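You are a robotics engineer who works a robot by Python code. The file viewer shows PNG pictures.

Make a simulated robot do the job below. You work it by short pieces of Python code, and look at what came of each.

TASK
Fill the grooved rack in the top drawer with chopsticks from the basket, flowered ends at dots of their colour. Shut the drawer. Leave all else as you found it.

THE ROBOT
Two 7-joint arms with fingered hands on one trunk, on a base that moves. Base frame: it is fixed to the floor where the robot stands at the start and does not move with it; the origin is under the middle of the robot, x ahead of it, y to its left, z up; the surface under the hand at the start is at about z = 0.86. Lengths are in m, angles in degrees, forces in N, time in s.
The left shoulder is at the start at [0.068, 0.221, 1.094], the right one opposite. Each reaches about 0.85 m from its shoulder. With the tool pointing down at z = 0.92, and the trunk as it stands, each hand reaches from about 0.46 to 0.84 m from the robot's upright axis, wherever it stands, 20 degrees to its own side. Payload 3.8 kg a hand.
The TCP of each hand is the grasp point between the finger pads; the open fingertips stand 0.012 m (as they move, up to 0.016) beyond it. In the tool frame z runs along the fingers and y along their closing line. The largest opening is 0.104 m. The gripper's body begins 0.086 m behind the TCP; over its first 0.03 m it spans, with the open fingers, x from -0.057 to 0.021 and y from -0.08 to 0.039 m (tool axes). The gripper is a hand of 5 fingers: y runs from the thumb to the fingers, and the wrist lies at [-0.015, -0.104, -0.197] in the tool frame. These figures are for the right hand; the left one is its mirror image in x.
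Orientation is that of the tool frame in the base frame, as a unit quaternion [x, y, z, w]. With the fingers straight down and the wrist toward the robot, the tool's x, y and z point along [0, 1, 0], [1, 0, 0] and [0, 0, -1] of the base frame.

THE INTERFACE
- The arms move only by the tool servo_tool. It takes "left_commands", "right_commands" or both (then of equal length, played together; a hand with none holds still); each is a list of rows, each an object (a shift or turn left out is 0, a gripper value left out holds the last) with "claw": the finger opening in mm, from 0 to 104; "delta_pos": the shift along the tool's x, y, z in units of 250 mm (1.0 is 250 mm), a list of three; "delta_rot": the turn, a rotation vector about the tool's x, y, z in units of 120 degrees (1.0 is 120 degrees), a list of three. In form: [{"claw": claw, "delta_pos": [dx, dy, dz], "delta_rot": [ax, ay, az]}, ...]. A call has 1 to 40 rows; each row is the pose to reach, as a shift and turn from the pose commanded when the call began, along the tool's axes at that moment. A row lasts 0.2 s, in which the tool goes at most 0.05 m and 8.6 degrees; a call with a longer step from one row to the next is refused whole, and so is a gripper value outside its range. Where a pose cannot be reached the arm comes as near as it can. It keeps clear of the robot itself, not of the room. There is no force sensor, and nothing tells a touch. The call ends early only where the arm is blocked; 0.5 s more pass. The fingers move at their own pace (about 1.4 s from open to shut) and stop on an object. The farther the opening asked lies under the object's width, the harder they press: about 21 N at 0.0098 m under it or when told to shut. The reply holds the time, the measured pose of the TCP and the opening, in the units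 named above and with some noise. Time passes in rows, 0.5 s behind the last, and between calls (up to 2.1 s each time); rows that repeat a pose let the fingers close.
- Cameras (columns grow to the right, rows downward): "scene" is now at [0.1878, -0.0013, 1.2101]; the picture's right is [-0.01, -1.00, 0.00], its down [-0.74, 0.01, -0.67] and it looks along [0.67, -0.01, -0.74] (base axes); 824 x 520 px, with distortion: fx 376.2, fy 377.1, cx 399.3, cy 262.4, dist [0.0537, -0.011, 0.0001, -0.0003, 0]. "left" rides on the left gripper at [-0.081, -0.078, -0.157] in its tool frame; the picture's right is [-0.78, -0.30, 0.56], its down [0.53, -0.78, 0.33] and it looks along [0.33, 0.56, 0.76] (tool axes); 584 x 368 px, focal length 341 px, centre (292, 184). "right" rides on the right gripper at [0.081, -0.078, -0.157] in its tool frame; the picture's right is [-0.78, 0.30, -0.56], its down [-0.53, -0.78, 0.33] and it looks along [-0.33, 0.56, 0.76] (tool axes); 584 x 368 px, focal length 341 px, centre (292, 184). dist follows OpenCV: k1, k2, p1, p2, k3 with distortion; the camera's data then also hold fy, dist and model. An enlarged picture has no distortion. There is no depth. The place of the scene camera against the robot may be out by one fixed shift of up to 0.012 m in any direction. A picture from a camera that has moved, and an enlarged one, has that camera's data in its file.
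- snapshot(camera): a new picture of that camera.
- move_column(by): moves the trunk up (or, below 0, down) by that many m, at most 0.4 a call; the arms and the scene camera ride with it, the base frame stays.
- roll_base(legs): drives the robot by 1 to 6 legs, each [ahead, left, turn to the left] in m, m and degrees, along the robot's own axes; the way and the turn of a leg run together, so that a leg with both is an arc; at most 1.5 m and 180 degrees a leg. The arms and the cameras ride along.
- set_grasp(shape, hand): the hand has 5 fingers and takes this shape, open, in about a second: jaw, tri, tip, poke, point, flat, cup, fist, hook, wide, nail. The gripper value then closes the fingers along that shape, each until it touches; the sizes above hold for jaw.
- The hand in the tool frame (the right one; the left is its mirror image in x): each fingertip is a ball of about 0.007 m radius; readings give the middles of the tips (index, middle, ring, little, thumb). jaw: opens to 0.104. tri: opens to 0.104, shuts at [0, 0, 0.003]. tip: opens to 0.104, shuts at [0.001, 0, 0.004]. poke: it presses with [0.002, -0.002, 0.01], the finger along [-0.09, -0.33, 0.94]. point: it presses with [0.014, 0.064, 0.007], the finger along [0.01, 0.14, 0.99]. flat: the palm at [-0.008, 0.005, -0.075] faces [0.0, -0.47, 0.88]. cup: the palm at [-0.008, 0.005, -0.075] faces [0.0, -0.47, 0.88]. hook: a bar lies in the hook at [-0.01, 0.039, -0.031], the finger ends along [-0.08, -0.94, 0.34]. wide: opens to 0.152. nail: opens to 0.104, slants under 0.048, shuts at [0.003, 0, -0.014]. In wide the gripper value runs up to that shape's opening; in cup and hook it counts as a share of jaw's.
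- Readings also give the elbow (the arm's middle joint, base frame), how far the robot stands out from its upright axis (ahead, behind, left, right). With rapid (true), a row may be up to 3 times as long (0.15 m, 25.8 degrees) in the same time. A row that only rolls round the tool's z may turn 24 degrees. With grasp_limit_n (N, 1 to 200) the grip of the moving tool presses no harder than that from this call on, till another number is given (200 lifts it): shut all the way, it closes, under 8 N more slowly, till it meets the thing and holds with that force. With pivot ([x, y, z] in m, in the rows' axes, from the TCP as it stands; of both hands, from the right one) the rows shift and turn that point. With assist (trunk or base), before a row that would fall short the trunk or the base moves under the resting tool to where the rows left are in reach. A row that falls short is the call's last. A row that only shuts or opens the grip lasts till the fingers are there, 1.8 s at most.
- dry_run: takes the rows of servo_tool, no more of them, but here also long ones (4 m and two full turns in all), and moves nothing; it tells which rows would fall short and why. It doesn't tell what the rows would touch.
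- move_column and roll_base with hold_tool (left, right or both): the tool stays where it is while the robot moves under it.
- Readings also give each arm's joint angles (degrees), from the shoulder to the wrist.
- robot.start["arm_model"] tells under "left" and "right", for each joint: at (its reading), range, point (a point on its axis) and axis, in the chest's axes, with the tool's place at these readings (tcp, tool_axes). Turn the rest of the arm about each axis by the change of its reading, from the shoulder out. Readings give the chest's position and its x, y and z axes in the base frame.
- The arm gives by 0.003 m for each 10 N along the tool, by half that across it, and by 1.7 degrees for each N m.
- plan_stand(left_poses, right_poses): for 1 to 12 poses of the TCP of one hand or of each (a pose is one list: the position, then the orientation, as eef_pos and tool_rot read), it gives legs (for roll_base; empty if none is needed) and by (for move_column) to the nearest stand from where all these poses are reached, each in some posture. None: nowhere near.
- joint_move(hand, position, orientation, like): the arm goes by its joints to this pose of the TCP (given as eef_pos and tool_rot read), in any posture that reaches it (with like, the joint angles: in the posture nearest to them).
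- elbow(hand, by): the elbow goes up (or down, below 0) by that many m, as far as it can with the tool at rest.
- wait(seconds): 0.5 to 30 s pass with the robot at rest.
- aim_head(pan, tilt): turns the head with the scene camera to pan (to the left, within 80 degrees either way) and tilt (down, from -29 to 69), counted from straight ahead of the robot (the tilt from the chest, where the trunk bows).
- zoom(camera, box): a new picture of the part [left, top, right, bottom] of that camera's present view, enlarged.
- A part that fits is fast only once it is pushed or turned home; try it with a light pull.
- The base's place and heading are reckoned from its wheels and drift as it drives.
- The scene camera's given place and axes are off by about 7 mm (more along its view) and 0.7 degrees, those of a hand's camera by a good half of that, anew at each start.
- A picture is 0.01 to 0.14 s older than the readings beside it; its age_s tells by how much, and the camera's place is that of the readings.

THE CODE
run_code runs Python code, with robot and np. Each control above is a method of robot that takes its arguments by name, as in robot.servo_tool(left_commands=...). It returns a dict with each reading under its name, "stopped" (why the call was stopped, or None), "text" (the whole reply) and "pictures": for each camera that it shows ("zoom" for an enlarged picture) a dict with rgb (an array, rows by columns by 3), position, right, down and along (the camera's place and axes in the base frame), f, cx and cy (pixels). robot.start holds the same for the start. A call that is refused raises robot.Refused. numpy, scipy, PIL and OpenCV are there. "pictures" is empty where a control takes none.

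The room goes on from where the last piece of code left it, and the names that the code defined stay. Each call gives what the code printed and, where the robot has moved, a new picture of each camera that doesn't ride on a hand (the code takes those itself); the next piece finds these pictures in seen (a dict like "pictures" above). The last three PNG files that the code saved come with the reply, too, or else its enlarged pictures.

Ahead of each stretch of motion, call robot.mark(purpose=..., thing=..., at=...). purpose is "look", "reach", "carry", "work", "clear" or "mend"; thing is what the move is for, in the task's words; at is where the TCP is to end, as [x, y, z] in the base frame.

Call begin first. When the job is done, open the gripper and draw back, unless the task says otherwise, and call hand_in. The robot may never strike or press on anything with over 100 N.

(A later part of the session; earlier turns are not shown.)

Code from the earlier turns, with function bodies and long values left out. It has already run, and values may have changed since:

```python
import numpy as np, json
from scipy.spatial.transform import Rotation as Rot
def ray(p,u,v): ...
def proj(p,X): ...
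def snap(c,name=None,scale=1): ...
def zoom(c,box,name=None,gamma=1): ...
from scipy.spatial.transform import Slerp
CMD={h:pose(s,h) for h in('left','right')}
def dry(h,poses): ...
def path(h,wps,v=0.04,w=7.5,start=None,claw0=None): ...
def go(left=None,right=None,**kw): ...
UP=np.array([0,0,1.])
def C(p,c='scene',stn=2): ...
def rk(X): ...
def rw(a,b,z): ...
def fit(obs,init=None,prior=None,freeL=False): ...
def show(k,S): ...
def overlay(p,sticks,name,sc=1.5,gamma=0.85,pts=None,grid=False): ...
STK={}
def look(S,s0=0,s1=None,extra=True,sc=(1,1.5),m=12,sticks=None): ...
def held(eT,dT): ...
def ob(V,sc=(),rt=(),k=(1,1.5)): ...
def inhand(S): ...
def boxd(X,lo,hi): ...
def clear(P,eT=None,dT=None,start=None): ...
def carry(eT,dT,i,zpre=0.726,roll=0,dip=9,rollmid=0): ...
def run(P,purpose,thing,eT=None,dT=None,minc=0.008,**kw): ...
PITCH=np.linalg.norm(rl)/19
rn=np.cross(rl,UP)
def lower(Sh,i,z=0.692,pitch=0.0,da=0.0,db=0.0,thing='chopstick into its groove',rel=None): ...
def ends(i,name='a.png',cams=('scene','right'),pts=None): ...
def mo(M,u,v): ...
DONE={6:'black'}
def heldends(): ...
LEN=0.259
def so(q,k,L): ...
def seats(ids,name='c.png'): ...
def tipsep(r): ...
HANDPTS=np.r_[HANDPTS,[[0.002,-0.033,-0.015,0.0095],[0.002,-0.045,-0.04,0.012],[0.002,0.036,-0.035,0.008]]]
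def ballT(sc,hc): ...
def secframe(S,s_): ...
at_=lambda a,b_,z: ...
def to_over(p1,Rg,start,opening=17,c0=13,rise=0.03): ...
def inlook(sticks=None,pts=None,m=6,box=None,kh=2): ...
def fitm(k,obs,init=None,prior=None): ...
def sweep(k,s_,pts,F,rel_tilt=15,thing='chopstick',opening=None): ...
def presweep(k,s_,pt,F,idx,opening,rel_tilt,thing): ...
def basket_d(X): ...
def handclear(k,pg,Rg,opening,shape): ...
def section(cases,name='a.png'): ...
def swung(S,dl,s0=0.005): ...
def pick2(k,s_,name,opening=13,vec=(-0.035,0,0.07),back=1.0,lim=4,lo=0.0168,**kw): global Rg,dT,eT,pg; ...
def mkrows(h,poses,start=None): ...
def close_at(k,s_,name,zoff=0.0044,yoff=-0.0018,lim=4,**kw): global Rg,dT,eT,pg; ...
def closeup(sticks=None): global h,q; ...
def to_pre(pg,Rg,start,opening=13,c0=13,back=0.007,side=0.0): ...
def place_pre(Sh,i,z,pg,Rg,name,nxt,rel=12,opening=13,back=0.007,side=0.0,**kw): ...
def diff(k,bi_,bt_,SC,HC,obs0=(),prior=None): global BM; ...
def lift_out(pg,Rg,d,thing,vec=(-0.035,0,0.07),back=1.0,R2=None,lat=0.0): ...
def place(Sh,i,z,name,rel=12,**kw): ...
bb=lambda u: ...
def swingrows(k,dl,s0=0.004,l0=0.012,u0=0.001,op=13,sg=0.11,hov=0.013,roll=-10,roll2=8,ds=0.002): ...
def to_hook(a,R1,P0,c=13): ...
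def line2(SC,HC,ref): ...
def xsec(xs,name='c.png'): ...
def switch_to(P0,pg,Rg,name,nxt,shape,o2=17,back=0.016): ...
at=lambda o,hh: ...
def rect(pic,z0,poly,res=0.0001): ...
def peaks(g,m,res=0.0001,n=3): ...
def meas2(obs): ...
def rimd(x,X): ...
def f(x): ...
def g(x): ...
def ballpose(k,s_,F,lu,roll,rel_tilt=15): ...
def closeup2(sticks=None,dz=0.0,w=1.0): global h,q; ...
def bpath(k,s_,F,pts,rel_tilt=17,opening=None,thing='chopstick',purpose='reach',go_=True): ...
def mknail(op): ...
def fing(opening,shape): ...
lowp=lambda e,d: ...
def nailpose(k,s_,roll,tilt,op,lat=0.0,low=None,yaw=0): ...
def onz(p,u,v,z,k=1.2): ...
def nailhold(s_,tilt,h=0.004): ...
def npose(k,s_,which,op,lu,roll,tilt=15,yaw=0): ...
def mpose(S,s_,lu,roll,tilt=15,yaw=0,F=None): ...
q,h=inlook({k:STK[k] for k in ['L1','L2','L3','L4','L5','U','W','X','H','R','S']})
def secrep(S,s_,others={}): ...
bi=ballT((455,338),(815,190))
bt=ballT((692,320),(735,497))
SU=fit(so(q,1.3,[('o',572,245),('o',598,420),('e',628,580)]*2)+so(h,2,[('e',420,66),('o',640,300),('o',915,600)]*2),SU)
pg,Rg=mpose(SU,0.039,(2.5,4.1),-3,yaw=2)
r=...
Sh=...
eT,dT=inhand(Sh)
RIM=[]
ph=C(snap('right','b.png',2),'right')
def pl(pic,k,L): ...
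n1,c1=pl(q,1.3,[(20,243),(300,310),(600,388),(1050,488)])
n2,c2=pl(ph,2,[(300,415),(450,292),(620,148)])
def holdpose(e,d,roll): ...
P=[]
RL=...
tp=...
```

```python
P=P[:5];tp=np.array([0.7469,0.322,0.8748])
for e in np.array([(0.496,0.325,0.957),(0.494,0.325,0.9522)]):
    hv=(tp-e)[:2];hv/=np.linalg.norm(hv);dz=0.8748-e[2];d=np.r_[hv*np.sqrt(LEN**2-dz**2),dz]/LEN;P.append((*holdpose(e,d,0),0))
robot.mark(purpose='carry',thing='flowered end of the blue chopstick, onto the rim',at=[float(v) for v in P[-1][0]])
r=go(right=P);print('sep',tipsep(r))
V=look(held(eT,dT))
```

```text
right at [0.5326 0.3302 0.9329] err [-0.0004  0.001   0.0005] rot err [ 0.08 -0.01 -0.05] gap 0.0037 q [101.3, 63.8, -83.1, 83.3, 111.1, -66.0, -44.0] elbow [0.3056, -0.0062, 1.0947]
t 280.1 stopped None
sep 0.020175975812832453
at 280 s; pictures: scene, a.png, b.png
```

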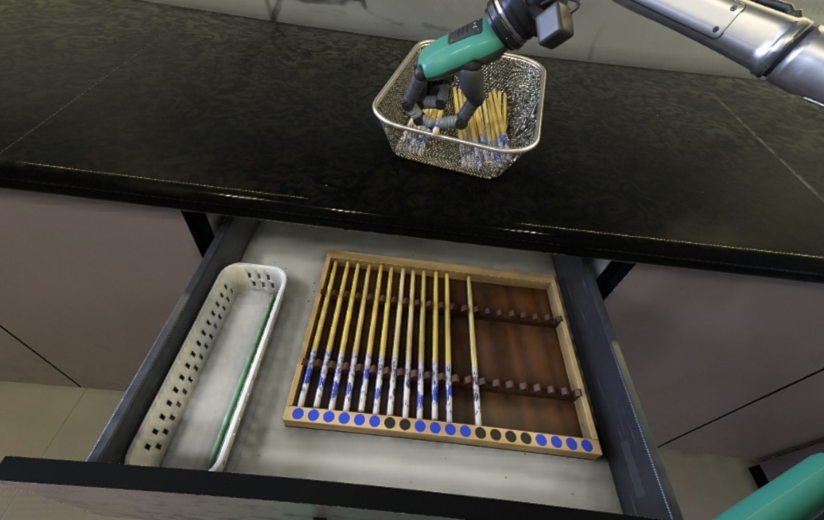

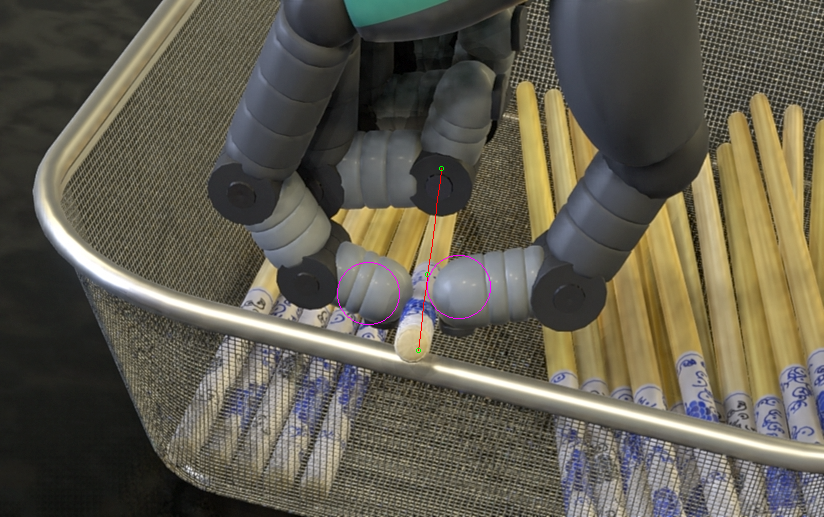

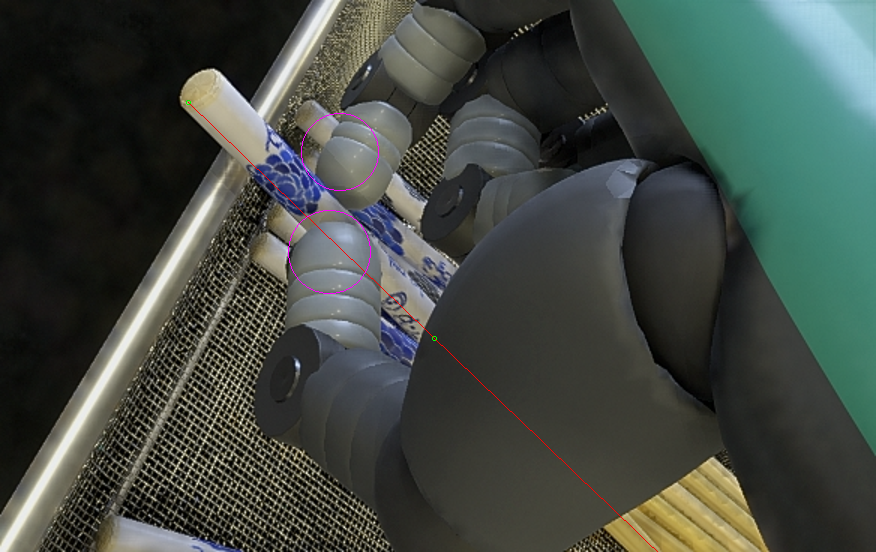

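```python
Sh=fit(ob(V,[('e',414,343),('o',428,275),('o',441,220)],[('e',201,88),('o',280,172),('o',410,300)]),held(eT,dT),prior=lambda e,d:[((e+d*LEN)[2]-0.8755)/0.003]);show('U',Sh)
n1,c1=pl(V['scene'],1,[(200,322),(350,350),(500,385),(700,432)]);n2,c2=pl(V['right'],1.5,[(30,510),(150,320),(225,178),(320,15)])
RL=np.array([np.linalg.solve(np.array([n1,n2,[0,1,0]]),[c1,c2,y]) for y in np.arange(0.28,0.37,0.001)]);print(RL[[0,45,80]])
Y=Sh['e']+np.linspace(0,0.04,41)[:,None]*Sh['d'];D=np.linalg.norm(Y[:,None]-RL[None],axis=2);print(D.min(),np.unravel_index(D.argmin(),D.shape));inhand(Sh)
```

```text
U end [0.4929 0.3278 0.9552] az -1.9 pitch -17.4 L 0.2590 cost 1.8 tip [0.7399 0.3197 0.8779]
[[0.5039 0.28   0.9398]
 [0.5111 0.325  0.9386]
 [0.5168 0.36   0.9378]]
0.010279132505927244 (np.int64(23), np.int64(47))
in tool: dir [-0.9346 -0.0229  0.355 ] yaw -1.4 tilt 20.8 grip at 0.0451 nearest [-0.0034 -0.0028 -0.0091]
at 280 s; pictures: none, as the robot has not moved
```

```python
p,R=CMD['right'];d=Sh['d'];_,l,u=secframe(Sh,0);p1=p-UP*0.0022
robot.mark(purpose='carry',thing='flowered end of the blue chopstick, onto the rim',at=[float(v) for v in p1])
r=go(right=[(p1,R,0),(p1,R,15)])
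R2=Rot.from_rotvec(l*np.radians(-4))*R
P=[(p1+d*a+u*b,Slerp([0,1],Rot.concatenate([R,R2]))(min(1,a/0.06)),15) for a,b in((0.003,0.005),(0.018,0.009),(0.042,0.009),(0.062,0.008),(0.069,0.007))]
print(dry('right',P).split('\n')[0],np.degrees(np.arcsin(R2.inv().apply(d)[2])))
robot.mark(purpose='reach',thing='blue chopstick at its balance point',at=[float(v) for v in P[-1][0]])
r=go(right=P);STK['U']=Sh;closeup2({'U':Sh},dz=0.008,w=1.3)
```

```text
right at [0.5329 0.3276 0.9295] err [-0.0001 -0.0016 -0.0007] rot err [ 0.08 -0.01 -0.05] gap 0.0154 q [101.0, 64.0, -83.1, 83.3, 111.2, -65.8, -44.2] elbow [0.3041, -0.0074, 1.0935]
t 281.7 stopped None
every row is in reach 24.794633632316966
right at [0.6016 0.3266 0.9155] err [ 0.0007 -0.0003 -0.0008] rot err [ 0.08 -0.03 -0.05] gap 0.0155 q [100.1, 55.3, -83.6, 64.8, 112.2, -65.7, -56.5] elbow [0.32, 0.0304, 1.0921]
t 283.2 stopped None
at 283 s; pictures: scene, a.png, b.png
```

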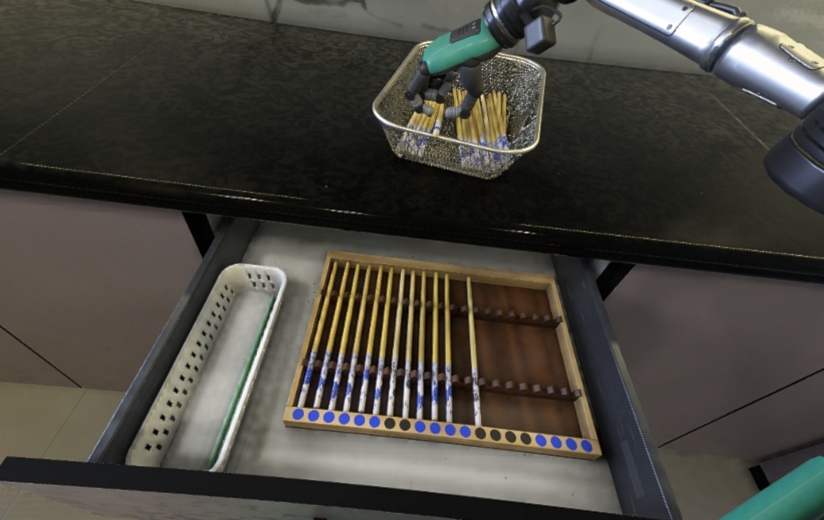

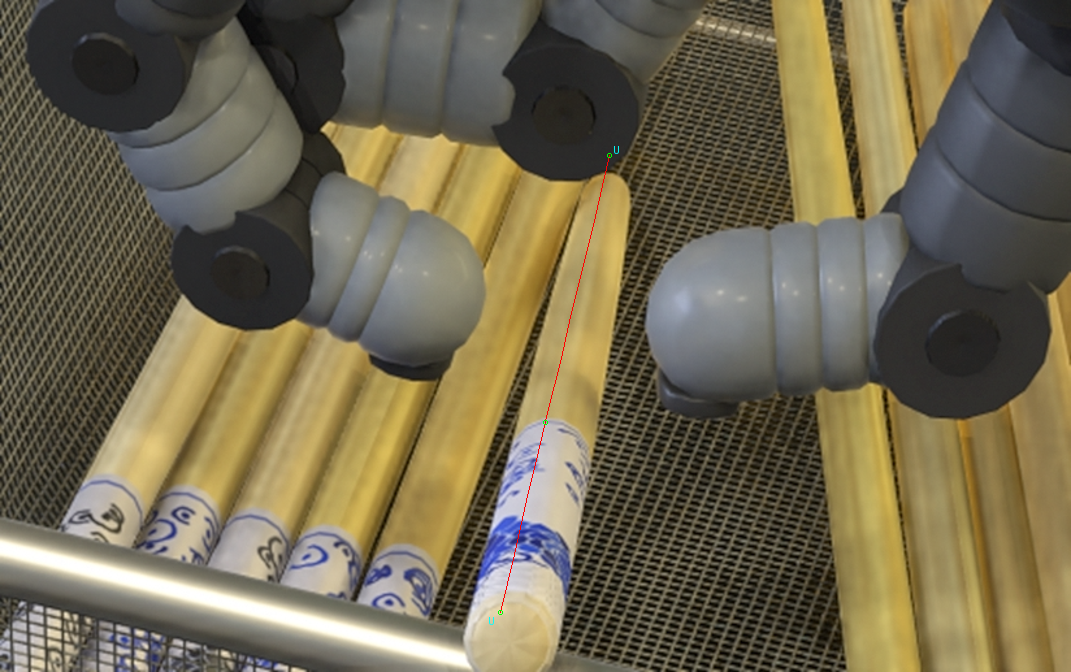

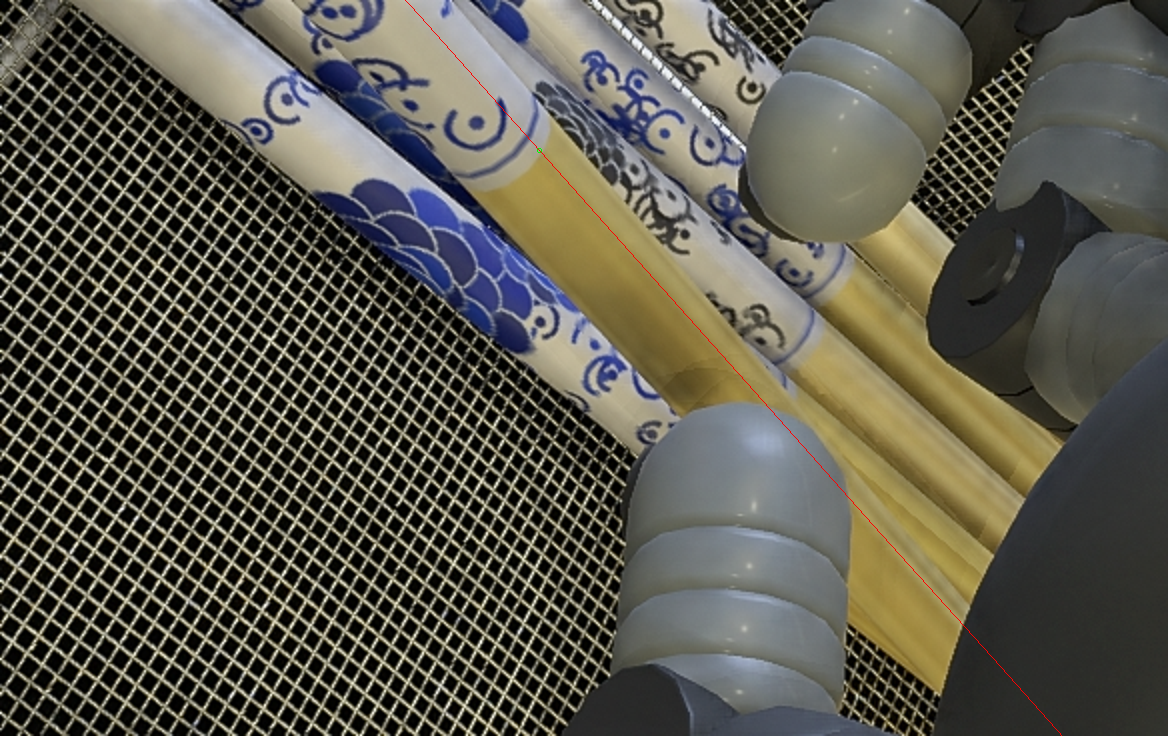

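```python
bi=ballT((420,296),(838,155));bt=ballT((718,312),(738,515));BM=(bi+bt)/2
SU=fit(so(q,1.3,[('e',510,640),('s',556,452),('t',605,193),('o',580,320)]*2)+so(h,2,[('s',508,148),('o',382,10),('o',720,383)]*2),Sh);show('U',SU);secrep(SU,0.113);inhand(SU)
pg,Rg=mpose(SU,0.113,(0,3.6),0,tilt=20,yaw=2)
print(pg-CMD['right'][0],np.degrees((Rg*CMD['right'][1].inv()).as_rotvec()))
```

```text
[0.5988 0.3395 0.9286] [0.001, 0.001] tool [ 0.0007  0.0125 -0.0125]
[0.5991 0.3101 0.9306] [0.0, 0.0] tool [-0.0001 -0.0169 -0.0144]
U end [0.4902 0.3267 0.9549] az -1.7 pitch -17.9 L 0.2590 cost 2.9 tip [0.7366 0.3194 0.8753]
{'idx': (16.0, 8.2, 111), 'th': (-13.4, 10.5, 111)}
in tool: dir [-0.9038 -0.019   0.4274] yaw -1.2 tilt 25.3 grip at 0.1171 nearest [-0.0011 -0.0035 -0.0024]
[-0.0012 -0.0015 -0.0062] [-0.3784  5.3134 -3.091 ]
at 283 s; pictures: none, as the robot has not moved
```

```python
def npinch(S,s_,name,roll=0,tilt=18,yaw=-0.5,h_=3.6,lat=0,pre=None,v=0.006):
    global pg,Rg,eT,dT
    pg,Rg=mpose(S,s_,(lat,h_),roll,tilt=tilt,yaw=yaw)
    P=[(p,R,pre) for p,R,c in path('right',[(pg,Rg,None)],v=v,w=6)]+[(pg,Rg,None),(pg,Rg,0)]
    robot.mark(purpose='reach',thing=name,at=[float(v) for v in pg])
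    r=go(right=P,grasp_limit_n=5);print('sep',round(tipsep(r),4),r['right_fingertips'][0],r['right_fingertips'][4])
    X0,l,u=secframe(S,s_);eT=Rg.inv().apply(S['e']+l*lat/1000-pg);dT=Rg.inv().apply(S['d']);return tipsep(r)
if npinch(SU,0.1125,'blue chopstick at its balance point',tilt=20)>0.0155:
    Rl=Rot.from_rotvec(secframe(SU,0)[1]*np.radians(-8))*Rg
    robot.mark(purpose='carry',thing='blue chopstick',at=[float(v) for v in pg+[-0.015,0,0.06]])
    r=go(right=[(pg+[-0.001,0,0.007],Rg,0),(pg+[-0.003,0,0.016],Rg,0),(pg+[-0.006,0,0.03],Slerp([0,1],Rot.concatenate([Rg,Rl]))(0.3),0),(pg+[-0.011,0,0.047],Slerp([0,1],Rot.concatenate([Rg,Rl]))(0.7),0),(pg+[-0.015,0,0.06],Rl,0)]);print('sep',tipsep(r))
V=look(held(eT,dT))
```

```text
right at [0.5998 0.3256 0.9098] err [ 0.0006 -0.0001 -0.0005] rot err [-0.25 -0.39  0.06] gap 0.0026 q [99.4, 52.5, -82.9, 58.9, 114.9, -69.7, -56.9] elbow [0.3268, 0.0462, 1.0901]
t 285.3 stopped None
sep 0.0183 [0.0044, 0.0063, -0.0141] [0.0036, -0.0119, -0.0162]
right at [0.584  0.3248 0.9684] err [-0.0002 -0.0009 -0.0019] rot err [-0.32  0.14 -0.1 ] gap 0.0019 q [104.4, 59.1, -81.3, 73.2, 107.9, -68.3, -49.2] elbow [0.3137, 0.015, 1.1063]
t 286.8 stopped None
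sep 0.018287700784953804
at 287 s; pictures: scene, a.png, b.png
```

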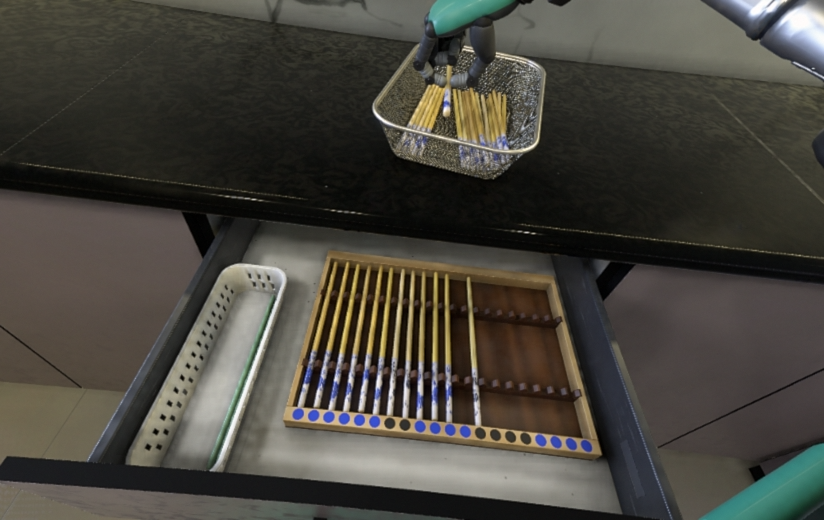

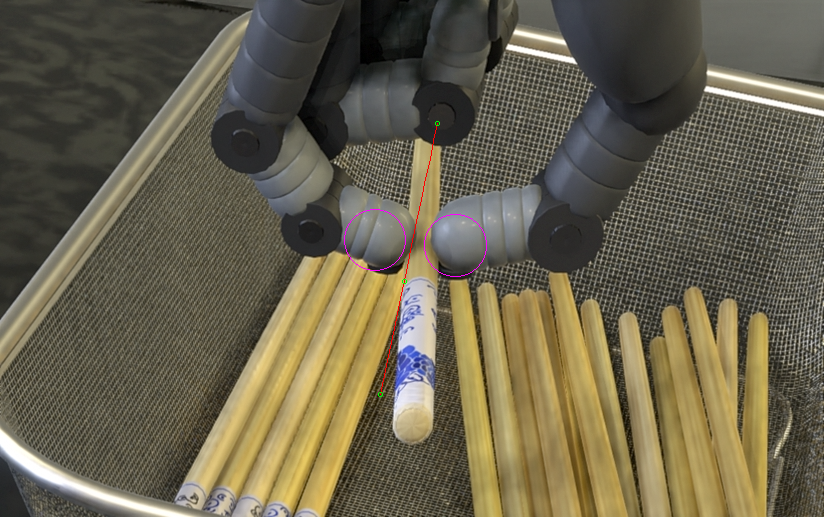

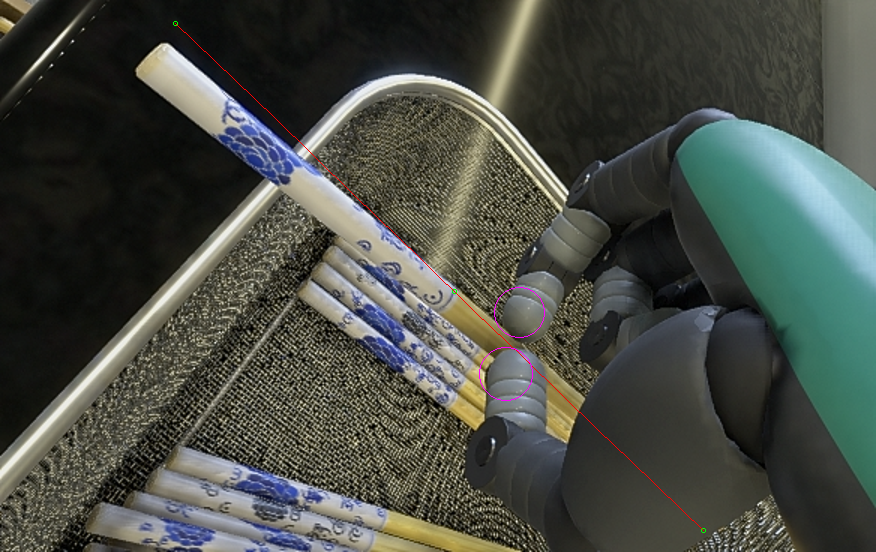

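```python
Sh=fit(ob(V,[('e',412,424),('s',420,288),('o',426,160)],[('e',151,60),('s',446,299),('o',570,400)]),held(eT,dT));show('U',Sh);eT,dT=inhand(Sh)
HP_TIP=HANDPTS.copy();HP_NAIL=np.r_[HANDPTS[:9],mknail(5)];HANDPTS=HP_NAIL
STK.pop('U');GI=19
P=carry(eT,dT,18.65,zpre=0.720,roll=-35,rollmid=-28,dip=5)
print(len(P),clear(P,eT,dT),dry('right',P)[:300])
for p,R,c in P: print(rk(p).round(3),rk(p+R.apply(eT)).round(3),rk(p+R.apply(eT+dT*LEN)).round(3))
```

```text
U end [0.4699 0.3196 0.993 ] az 0.5 pitch -7.2 L 0.2590 cost 1.3 tip [0.7268 0.3218 0.9604]
in tool: dir [-0.9541  0.029   0.298 ] yaw 1.7 tilt 17.3 grip at 0.1163 nearest [-0.0026 -0.0051 -0.0077]
17 {'hand-wall': 0.018, 'hand-rim': 0.024, 'stick-counter': 0.019, 'stick-rim': 0.017} every row is in reach
right fingertips at the last pose, as now bent (base frame): [[0.353, 0.091, 0.715], [0.35, 0.11, 0.758], [0.363, 0.115, 0.769], [0.373, 0.12, 0.776], [0.354, 0.078, 0.728]]
[ 0.34  -0.153  0.978] [ 0.226 -0.152  1.002] [ 0.482 -0.166  0.967]
[ 0.3   -0.169  0.991] [ 0.186 -0.169  1.015] [ 0.442 -0.181  0.978]
[ 0.26  -0.186  1.003] [ 0.147 -0.186  1.029] [ 0.402 -0.197  0.988]
[ 0.22  -0.205  1.008] [ 0.107 -0.206  1.038] [ 0.362 -0.215  0.99 ]
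[ 0.18  -0.225  1.012] [ 0.069 -0.226  1.045] [ 0.321 -0.233  0.989]
[ 0.14  -0.245  1.015] [ 0.03  -0.245  1.053] [ 0.281 -0.252  0.988]
[ 0.107 -0.267  1.007] [-0.002 -0.268  1.049] [ 0.246 -0.273  0.975]
[ 0.085 -0.295  0.979] [-0.022 -0.296  1.026] [ 0.223 -0.298  0.942]
[ 0.063 -0.322  0.952] [-0.042 -0.323  1.002] [ 0.2   -0.324  0.909]
[ 0.05  -0.345  0.918] [-0.054 -0.345  0.971] [ 0.186 -0.345  0.872]
[ 0.049 -0.36   0.876] [-0.055 -0.36   0.929] [ 0.185 -0.361  0.83 ]
[ 0.054 -0.371  0.836] [-0.051 -0.371  0.886] [ 0.191 -0.371  0.795]
[ 0.074 -0.371  0.804] [-0.036 -0.371  0.843] [ 0.214 -0.372  0.775]
[ 0.094 -0.372  0.771] [-0.019 -0.371  0.8  ] [ 0.236 -0.372  0.756]
[ 0.113 -0.372  0.74 ] [-0.003 -0.371  0.758] [ 0.256 -0.372  0.738]
[ 0.122 -0.372  0.72 ] [ 0.006 -0.371  0.733] [ 0.265 -0.371  0.726]
[ 0.127 -0.372  0.71 ] [ 0.011 -0.371  0.72 ] [ 0.27  -0.371  0.72 ]
at 287 s; pictures: scene
```

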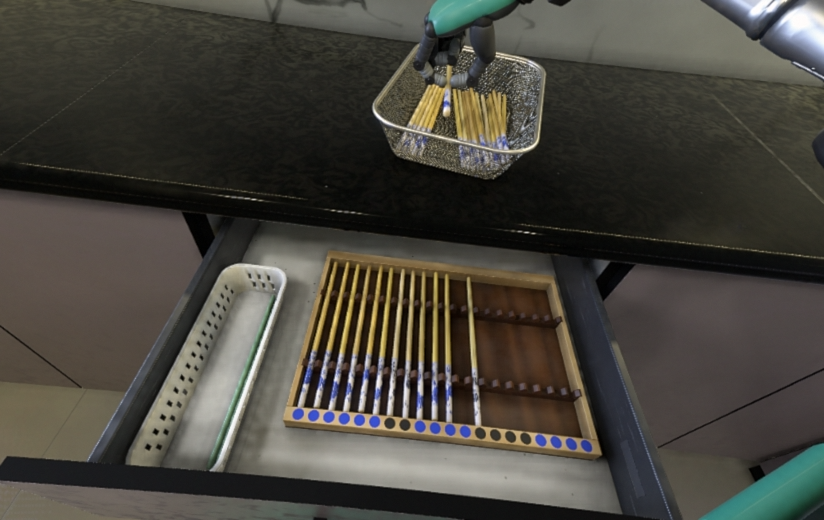

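```python
r=run(P,'carry','blue chopstick to its groove',eT,dT);print(tipsep(r))
```

```text
17 rows {'hand-wall': 0.018, 'hand-rim': 0.024, 'stick-counter': 0.019, 'stick-rim': 0.017} every row is in reach
right at [0.3624 0.0803 0.7091] err [ 0.0018 -0.0006 -0.0014] rot err [-0.01 -0.16  0.36] gap 0.0017 q [89.1, 102.6, -111.7, 130.4, 54.2, -53.2, -32.0] elbow [0.1585, -0.1424, 1.0877]
t 290.8 stopped None
0.018051592727512993
at 291 s; pictures: scene
```

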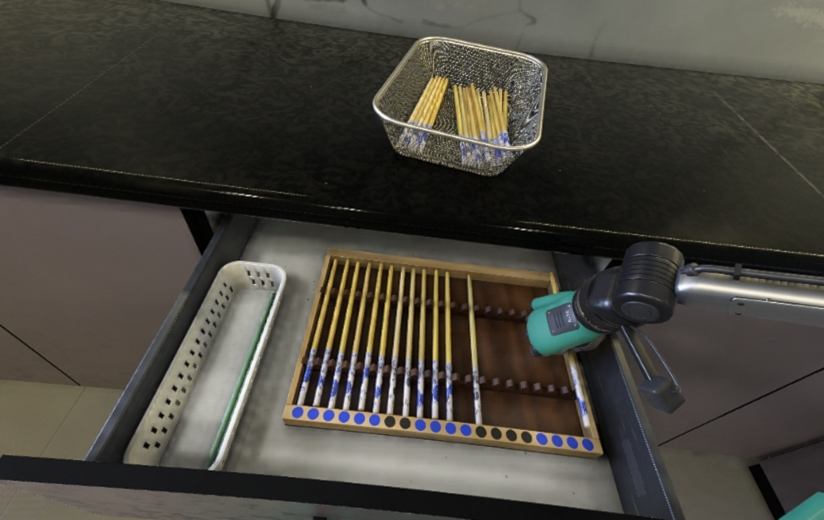

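```python
M=ends(GI,pts=heldends());p,R=CMD['right'];ps=C(snap('scene'));u_,v_=proj(ps,p)[0]
q=C(zoom('scene',[u_-68,v_-56,u_+69,v_+30]));overlay(q,{'':held(eT,dT)},'b.png',1.2,pts=p+R.apply(mknail(2)[[0,2,7,10],:3]));snap('right','c.png',1.5)
```

```text
at 291 s; pictures: a.png, b.png, c.png
```

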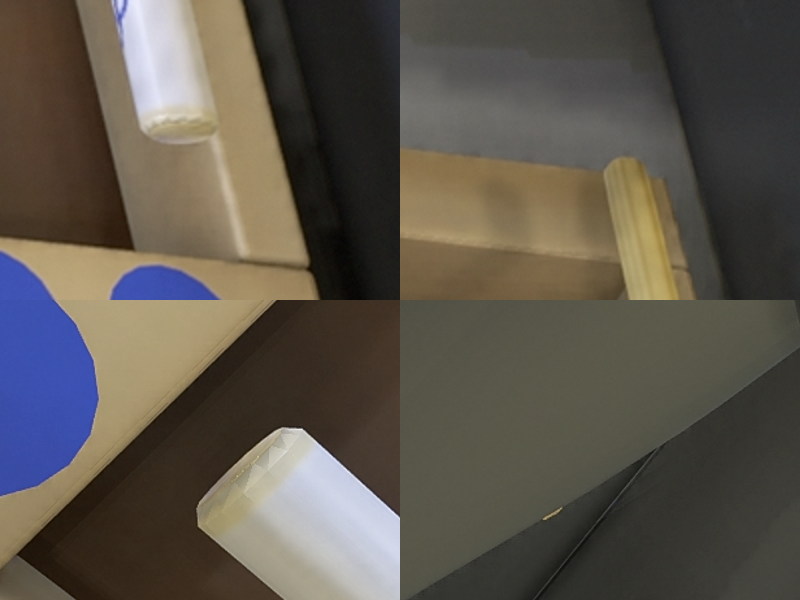

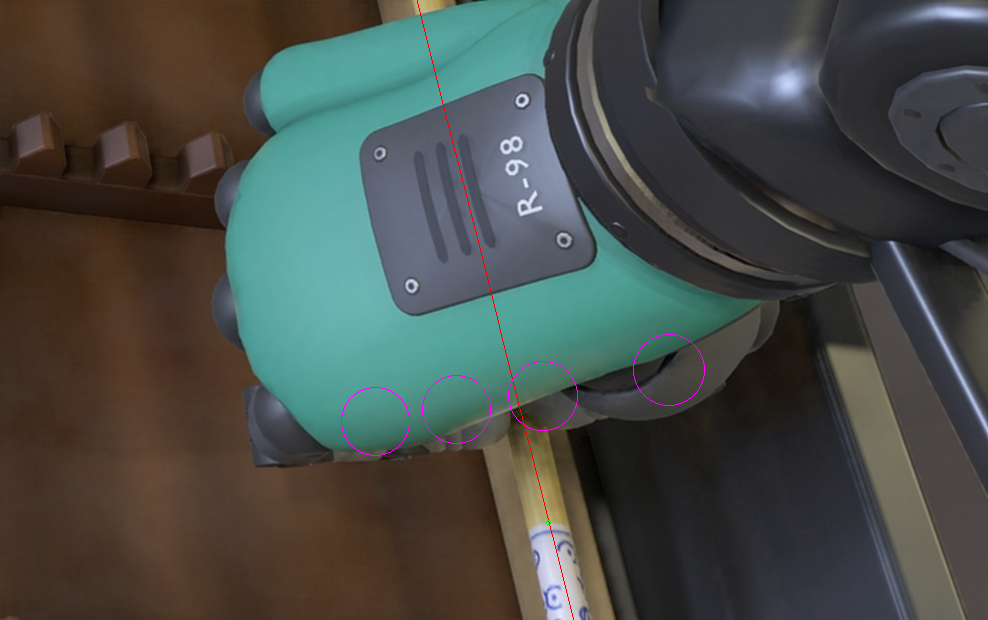

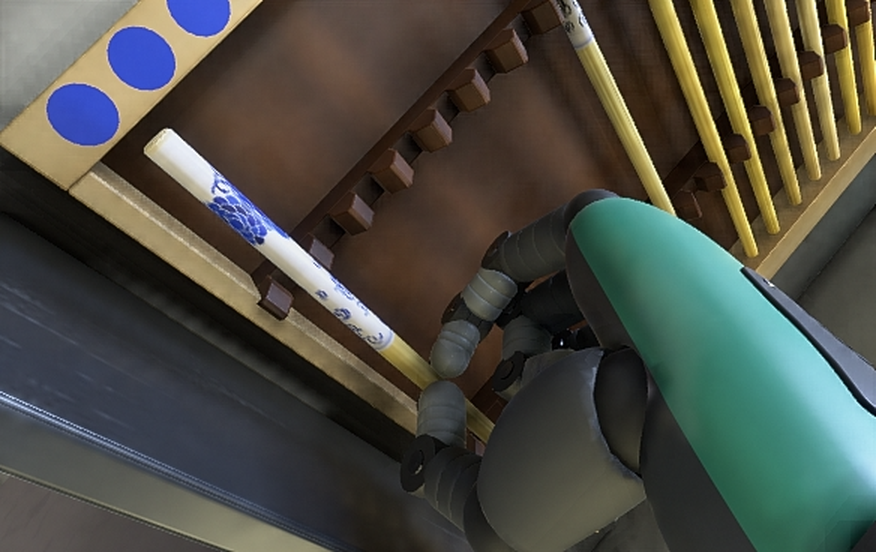

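```python
ph=C(snap('right'),'right')
obs=[(mo(M,*uv)[0],k,*mo(M,*uv)[1:]) for k,uv in(('e',(179,128)),('e',(250,476)),('t',(622,168)))]+so(ph,1.5,[('s',383,338),('o',487,431),('o',430,379)])+so(q,1.2,[('s',549,528),('o',529,440)])
Sh=fit(obs,held(eT,dT));print(rk(Sh['e']),rk(Sh['e']+Sh['d']*LEN),Sh['cost']);inhand(Sh)
for i,uv in((19,(83,114)),(18,(141,58))): print(i,onz(ph,*uv,0.694,1.5),-i*PITCH)
qd=C(zoom('scene',[520,400,657,486],'a.png'))
print(proj(qd,[rw(0,-i*PITCH,0.694) for i in(16,17,18,19)]))
# wall top inner edge: scene (b.png) and hand (c.png)
n1,c1=pl(q,1.2,[(826,350),(875,500),(912,615)]);n2,c2=pl(ph,1.5,[(5,400),(150,467),(320,547)])
for a in(0.05,0.12): print('wall top edge',rk(np.linalg.solve(np.array([n1,n2,rn]),[c1,c2,rw(a,0,0.7)@rn])))
```

```text
[ 0.0131 -0.3712  0.717 ] [ 0.272  -0.3771  0.7153] 1.7396660138129219
in tool: dir [-0.9487  0.0143  0.3159] yaw 0.9 tilt 18.4 grip at 0.1139 nearest [-0.0012 -0.0049 -0.0035]
19 [-0.0002 -0.3792  0.694 ] -0.3783668958839389
18 [-0.0002 -0.3594  0.694 ] -0.35845284873215266
[[140.4459 240.0902]
 [230.7256 249.6032]
 [320.8221 259.0969]
 [410.7359 268.5713]]
wall top edge [ 0.05   -0.4254  0.7422]
wall top edge [ 0.12   -0.4337  0.7314]
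at 291 s; pictures: a.png
```

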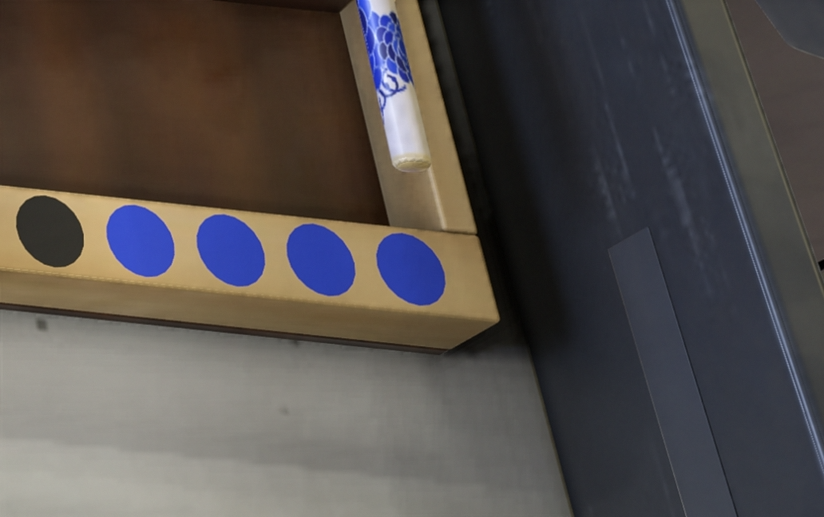

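```python
qp=C(zoom('scene',[392,66,529,152]));overlay(qp,{},'a.png',1.4)
qp2=C(zoom('scene',[392,92,529,178]));overlay(qp2,{k:STK[k] for k in['L1','L2','L3','L4','L5','W','X','H','V1','Q']},'b.png',1.4)
```

```text
at 291 s; pictures: a.png, b.png
```

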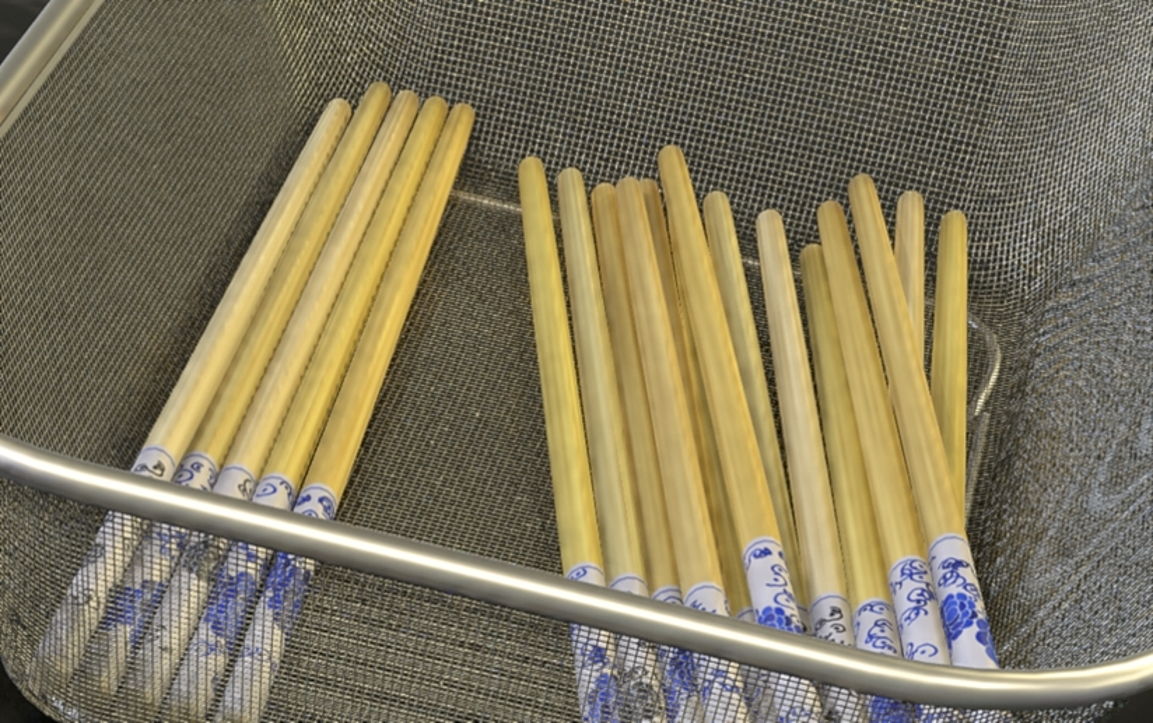

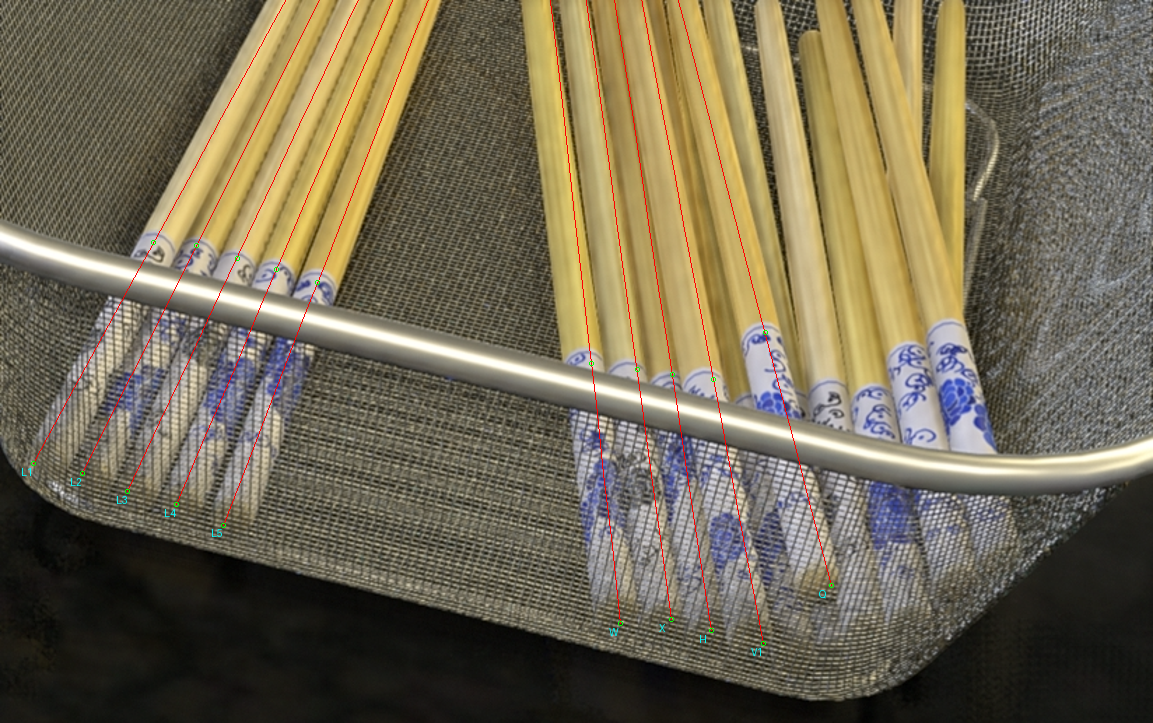

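```python
def sfit(k,tip,slv,end,ze,zt):
    obs=so(qp,1.4,[('t',*tip),('s',*slv)])+so(qp2,1.4,[('e',*end)])
    STK[k]=fit(obs,STK[k],prior=lambda e,d:[(e[2]-ze)/0.001,((e+d*LEN)[2]-zt)/0.002]);show(k,STK[k])
sfit('W',(531,165),(584,575),(612,606),0.8765,0.877);sfit('X',(570,176),(627,586),(662,610),0.877,0.877);sfit('H',(604,191),(667,598),(703,622),0.878,0.877)
sfit('L5',(462,112),(318,495),(234,512),0.8762,0.882);sfit('L4',(434,105),(275,484),(190,500),0.8765,0.882);sfit('L3',(405,98),(236,475),(145,490),0.877,0.882);sfit('L2',(378,91),(197,462),(100,472),0.879,0.883)
sfit('V1',(630,187),(705,594),(745,622),0.884,0.884)
def insec2(S,s_,w=0.07):
    X0,l,u=secframe(S,s_);out={}
    for j,T in STK.items():
        t=((X0-T['e'])@S['d'])/(T['d']@S['d']);X=T['e']+T['d']*t
        if abs((X-X0)@l)<w: out[j]=(round(float((X-X0)@l*1000),1),round(float((X-X0)@u*1000),1),round(float(t*1000)))
    return dict(sorted(out.items(),key=lambda x:-x[1][0]))
print(insec2(STK['W'],0.109))
```

```text
W end [0.5444 0.2745 0.8764] az 5.6 pitch 0.3 L 0.2590 cost 0.7 tip [0.8021 0.2998 0.8777]
X end [0.5441 0.266  0.877 ] az 5.5 pitch -0.1 L 0.2590 cost 1.1 tip [0.8019 0.2907 0.8767]
H end [0.5407 0.2587 0.8781] az 5.2 pitch -0.4 L 0.2590 cost 1.1 tip [0.7986 0.2824 0.8761]
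L5 end [0.5553 0.3446 0.8761] az -6.0 pitch 1.5 L 0.2590 cost 0.4 tip [0.8128 0.3175 0.8827]
L4 end [0.5566 0.3533 0.8764] az -6.4 pitch 1.4 L 0.2590 cost 2.0 tip [0.8139 0.3244 0.8828]
L3 end [0.5569 0.3617 0.8768] az -6.7 pitch 1.4 L 0.2590 cost 2.1 tip [0.8141 0.3313 0.8832]
L2 end [0.5571 0.3702 0.8788] az -7.2 pitch 1.1 L 0.2590 cost 2.3 tip [0.814  0.3377 0.8839]
V1 end [0.5331 0.2527 0.8844] az 5.5 pitch -0.6 L 0.2590 cost 1.9 tip [0.7909 0.2773 0.8815]
{'L3': (66.2, 2.1, 90), 'L4': (58.2, 1.7, 91), 'L5': (49.9, 1.5, 93), 'W': (0.0, 0.0, 109), 'X': (-8.7, -0.0, 110), 'H': (-16.1, 0.3, 114), 'V1': (-21.0, 6.1, 122), 'H2': (-27.8, 1.5, 120), 'Q': (-33.0, 9.4, 111), 'V2': (-35.5, 1.8, 123), 'V3': (-42.6, 2.4, 121), 'V4': (-47.7, 2.0, 124), 'V5': (-55.8, 3.5, 131), 'Y': (-59.0, 3.7, 118), 'R': (-63.0, 8.7, 121), 'Z': (-68.9, 3.9, 124)}
at 291 s; pictures: none, as the robot has not moved
```

```python
BMn=np.array([0,-0.0025,-0.0130]);FTn=np.array([-0.0003,-0.0149,-0.0128]);FIn=np.array([0.0012,0.0096,-0.0128])
def nplace_go(Sh,i,z,name,pn,Rn,nxt,pitch=-2.5,rel=10,op=10,out=0.0,**kw):
    P=lower(Sh,i,z,pitch=pitch,thing=name+' into its groove',**kw);p,R,_=P[-1]
    A=mknail(rel);Y=rk(p+R.apply(A[:,:3]));print('wall %.4f low %.4f'%((boxd(Y,[-0.1,-0.44,0.65],[0.5,-0.414,0.75])-A[:,3]).min(),(Y[:,2]-A[:,3]).min()))
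    r=go(right=P+[(p,R,rel)]);zt=R.apply([0,0,1.]);w=UP*(1-out)-zt*out;w/=np.linalg.norm(w)
    P0=[(p+w*0.007,R,rel),(p+w*0.022,R,rel)]
    if pn is None: return P0
    P=P0+to_pre(pn,Rn,P0[-1][:2],op,rel,0.0,0.0)
    return run(P,'reach',nxt+' in the basket',minc=0.003)
pn,Rn=mpose(STK['W'],0.109,(-7,18),-11,tilt=17,F=FTn,yaw=0)
print(pn,dry('right',[(pn,Rn,None)])[:80])
r=nplace_go(Sh,19,0.694,'blue chopstick',pn,Rn,'next blue chopstick',pitch=-2,out=0.7)
closeup2({k:STK[k] for k in['W','X','L5','V1']},dz=0.008,w=1.3);seats([19])
```

```text
[0.6557 0.2908 0.88  ] every row is in reach
right fingertips at the last pose, as now bent (base frame
turn [-0.1  1.6  1.3] shift [-0.0024 -0.0042 -0.0222]
wall 0.0093 low 0.6783
right at [0.3575 0.0744 0.6876] err [-0.0008 -0.0018 -0.0012] rot err [ 0.01 -0.25  0.04] gap 0.0106 q [87.1, 100.6, -113.3, 127.6, 53.8, -50.2, -32.5] elbow [0.167, -0.1377, 1.0845]
t 292.8 stopped None
23 rows {'hand-counter': 0.022, 'hand-wall': 0.014, 'hand-rim': 0.026} every row is in reach
right at [0.6553 0.2896 0.8793] err [-0.0004 -0.0012 -0.0007] rot err [-0.17 -0.01 -0.14] gap 0.0106 q [101.4, 49.8, -89.6, 53.2, 107.3, -64.8, -72.5] elbow [0.3272, 0.0633, 1.0881]
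t 297.9 stopped None
at 298 s; pictures: scene, a.png, b.png, c.png
```

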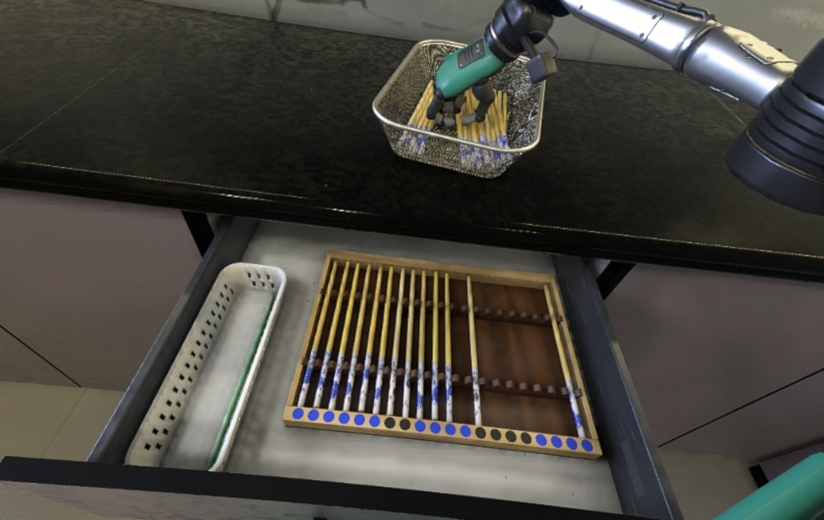

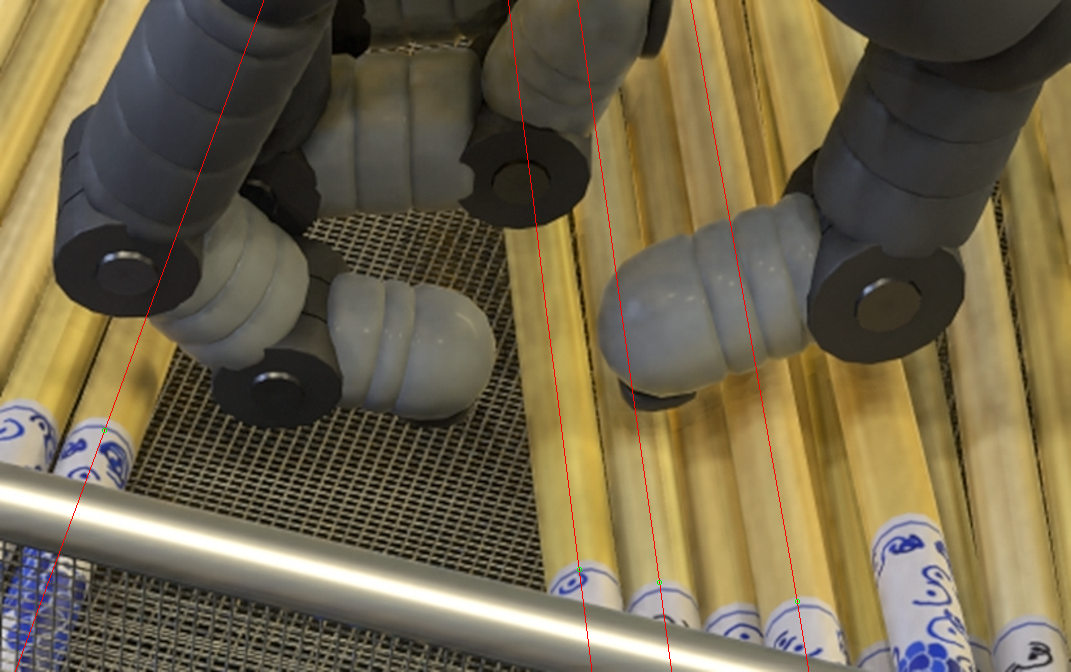

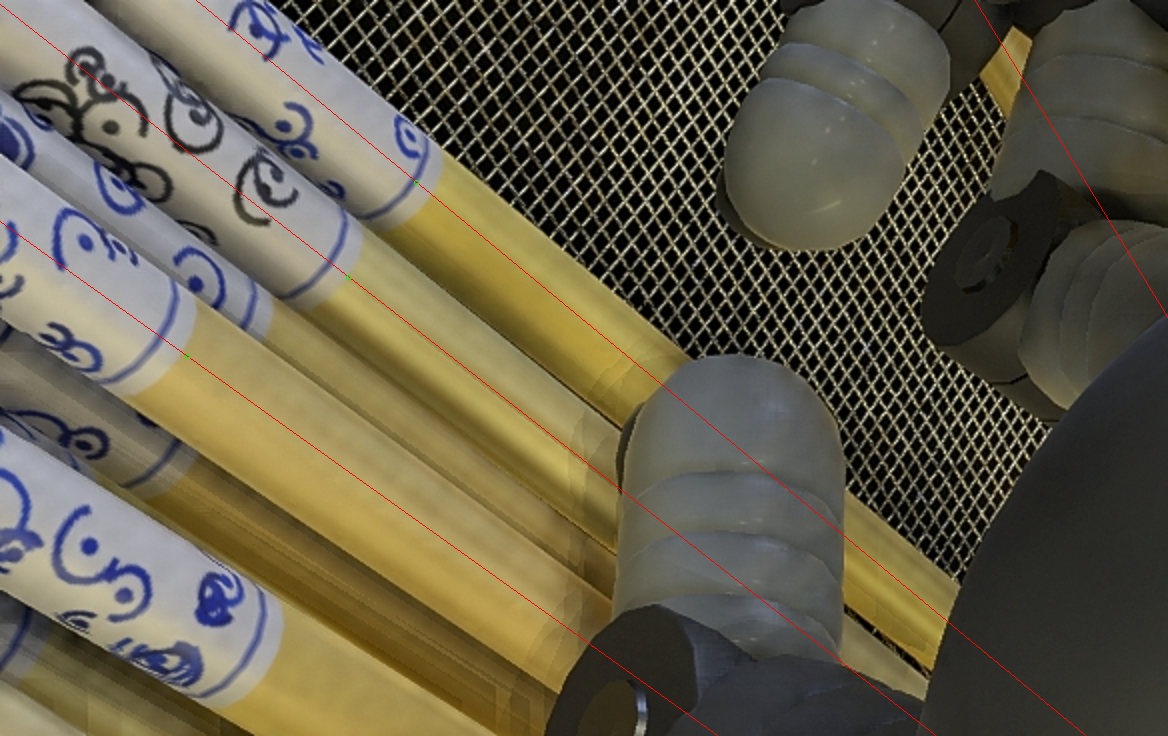

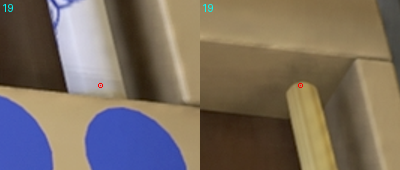

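```python
print(DONE);DONE[19]='blue'
bi=ballT((432,352),(815,163));bt=ballT((668,322),(733,465));BM=(bi+bt)/2
def lfit(k,SC,HC,w=0.0015):
    S0_=STK[k];obs=so(q,1.3,[(x[2] if len(x)>2 else 'o',*x[:2]) for x in SC])+so(h,2,[(x[2] if len(x)>2 else 'o',*x[:2]) for x in HC])
    STK[k]=fit(obs,S0_,prior=lambda e,d:[((d-S0_['d'])[1])/0.02,((d-S0_['d'])[2])/0.01,((e-S0_['e'])@S0_['d'])/0.004]);show(k,STK[k])
lfit('W',[(540,245),(565,420),(585,578,'s')],[(230,50),(405,190,'s'),(640,378),(900,585)])
lfit('X',[(606,240),(645,470),(662,595,'s')],[(100,80),(322,255,'s'),(590,465)])
lfit('V1',[(715,150),(775,450),(800,612,'s')],[(60,268),(152,335,'s'),(540,607)])
secrep(STK['W'],0.109,{k:STK[k] for k in['X','V1','L5']})
```

```text
{6: 'black', 0: 'blue', 1: 'blue', 7: 'black', 2: 'blue', 12: 'black', 3: 'blue', 4: 'blue', 5: 'blue', 8: 'blue', 9: 'blue', 10: 'blue'}
[0.6504 0.3025 0.8883] [0.001, 0.001] tool [ 0.0009  0.0104 -0.0112]
[0.6538 0.2779 0.8938] [0.0008, 0.0008] tool [-0.0003 -0.015  -0.0116]
W end [0.5442 0.273  0.8757] az 6.1 pitch 0.4 L 0.2590 cost 0.2 tip [0.8018 0.3004 0.8775]
X end [0.5416 0.2654 0.8772] az 5.7 pitch -0.2 L 0.2590 cost 0.5 tip [0.7993 0.2912 0.8765]
V1 end [0.5305 0.2519 0.8847] az 5.7 pitch -0.6 L 0.2590 cost 0.6 tip [0.7882 0.2776 0.8818]
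{'idx': (18.1, 11.8, 109), 'th': (-6.7, 17.3, 110), 'X': (-8.0, 0.4, 109), 'V1': (-20.4, 6.8, 109), 'L5': (50.6, 1.9, 109)}
at 298 s; pictures: none, as the robot has not moved
```

```python
p,R=CMD['right'];ph=C(snap('right'),'right');u_,v_=proj(ph,p)[0]
h2=C(zoom('right',[u_-90,v_-70,u_+130,v_+100]),'right');overlay(h2,{},'b.png',2)
hub=ballT((888,303),(607,712));print('IP hub - thumb ball',hub-bt)
o,w=ray(q,(277+.5)/1.3-.5,(388+.5)/1.3-.5);xt=R.apply([1.,0,0]);X=o+w*(((p+R.apply(bi))@xt+0.007-o@xt)/(w@xt));print('DIP hub - index ball',R.inv().apply(X-p)-bi)
for uv in((622,388),(640,409),(693,398)):
    o,w=ray(q,(uv[0]+.5)/1.3-.5,(uv[1]+.5)/1.3-.5);X=o+w*(((p+R.apply(bt))@xt+0.002-o@xt)/(w@xt));print('nail',R.inv().apply(X-p)-bt)
```

```text
[0.6461 0.2564 0.9034] [0.0006, 0.0006] tool [ 0.0074 -0.0371 -0.0197]
IP hub - thumb ball [ 0.0077 -0.0221 -0.0081]
DIP hub - index ball [ 0.007   0.0166 -0.0024]
nail [0.002  0.0043 0.0082]
nail [0.002  0.0021 0.0115]
nail [ 0.002  -0.0035  0.0104]
at 298 s; pictures: b.png
```

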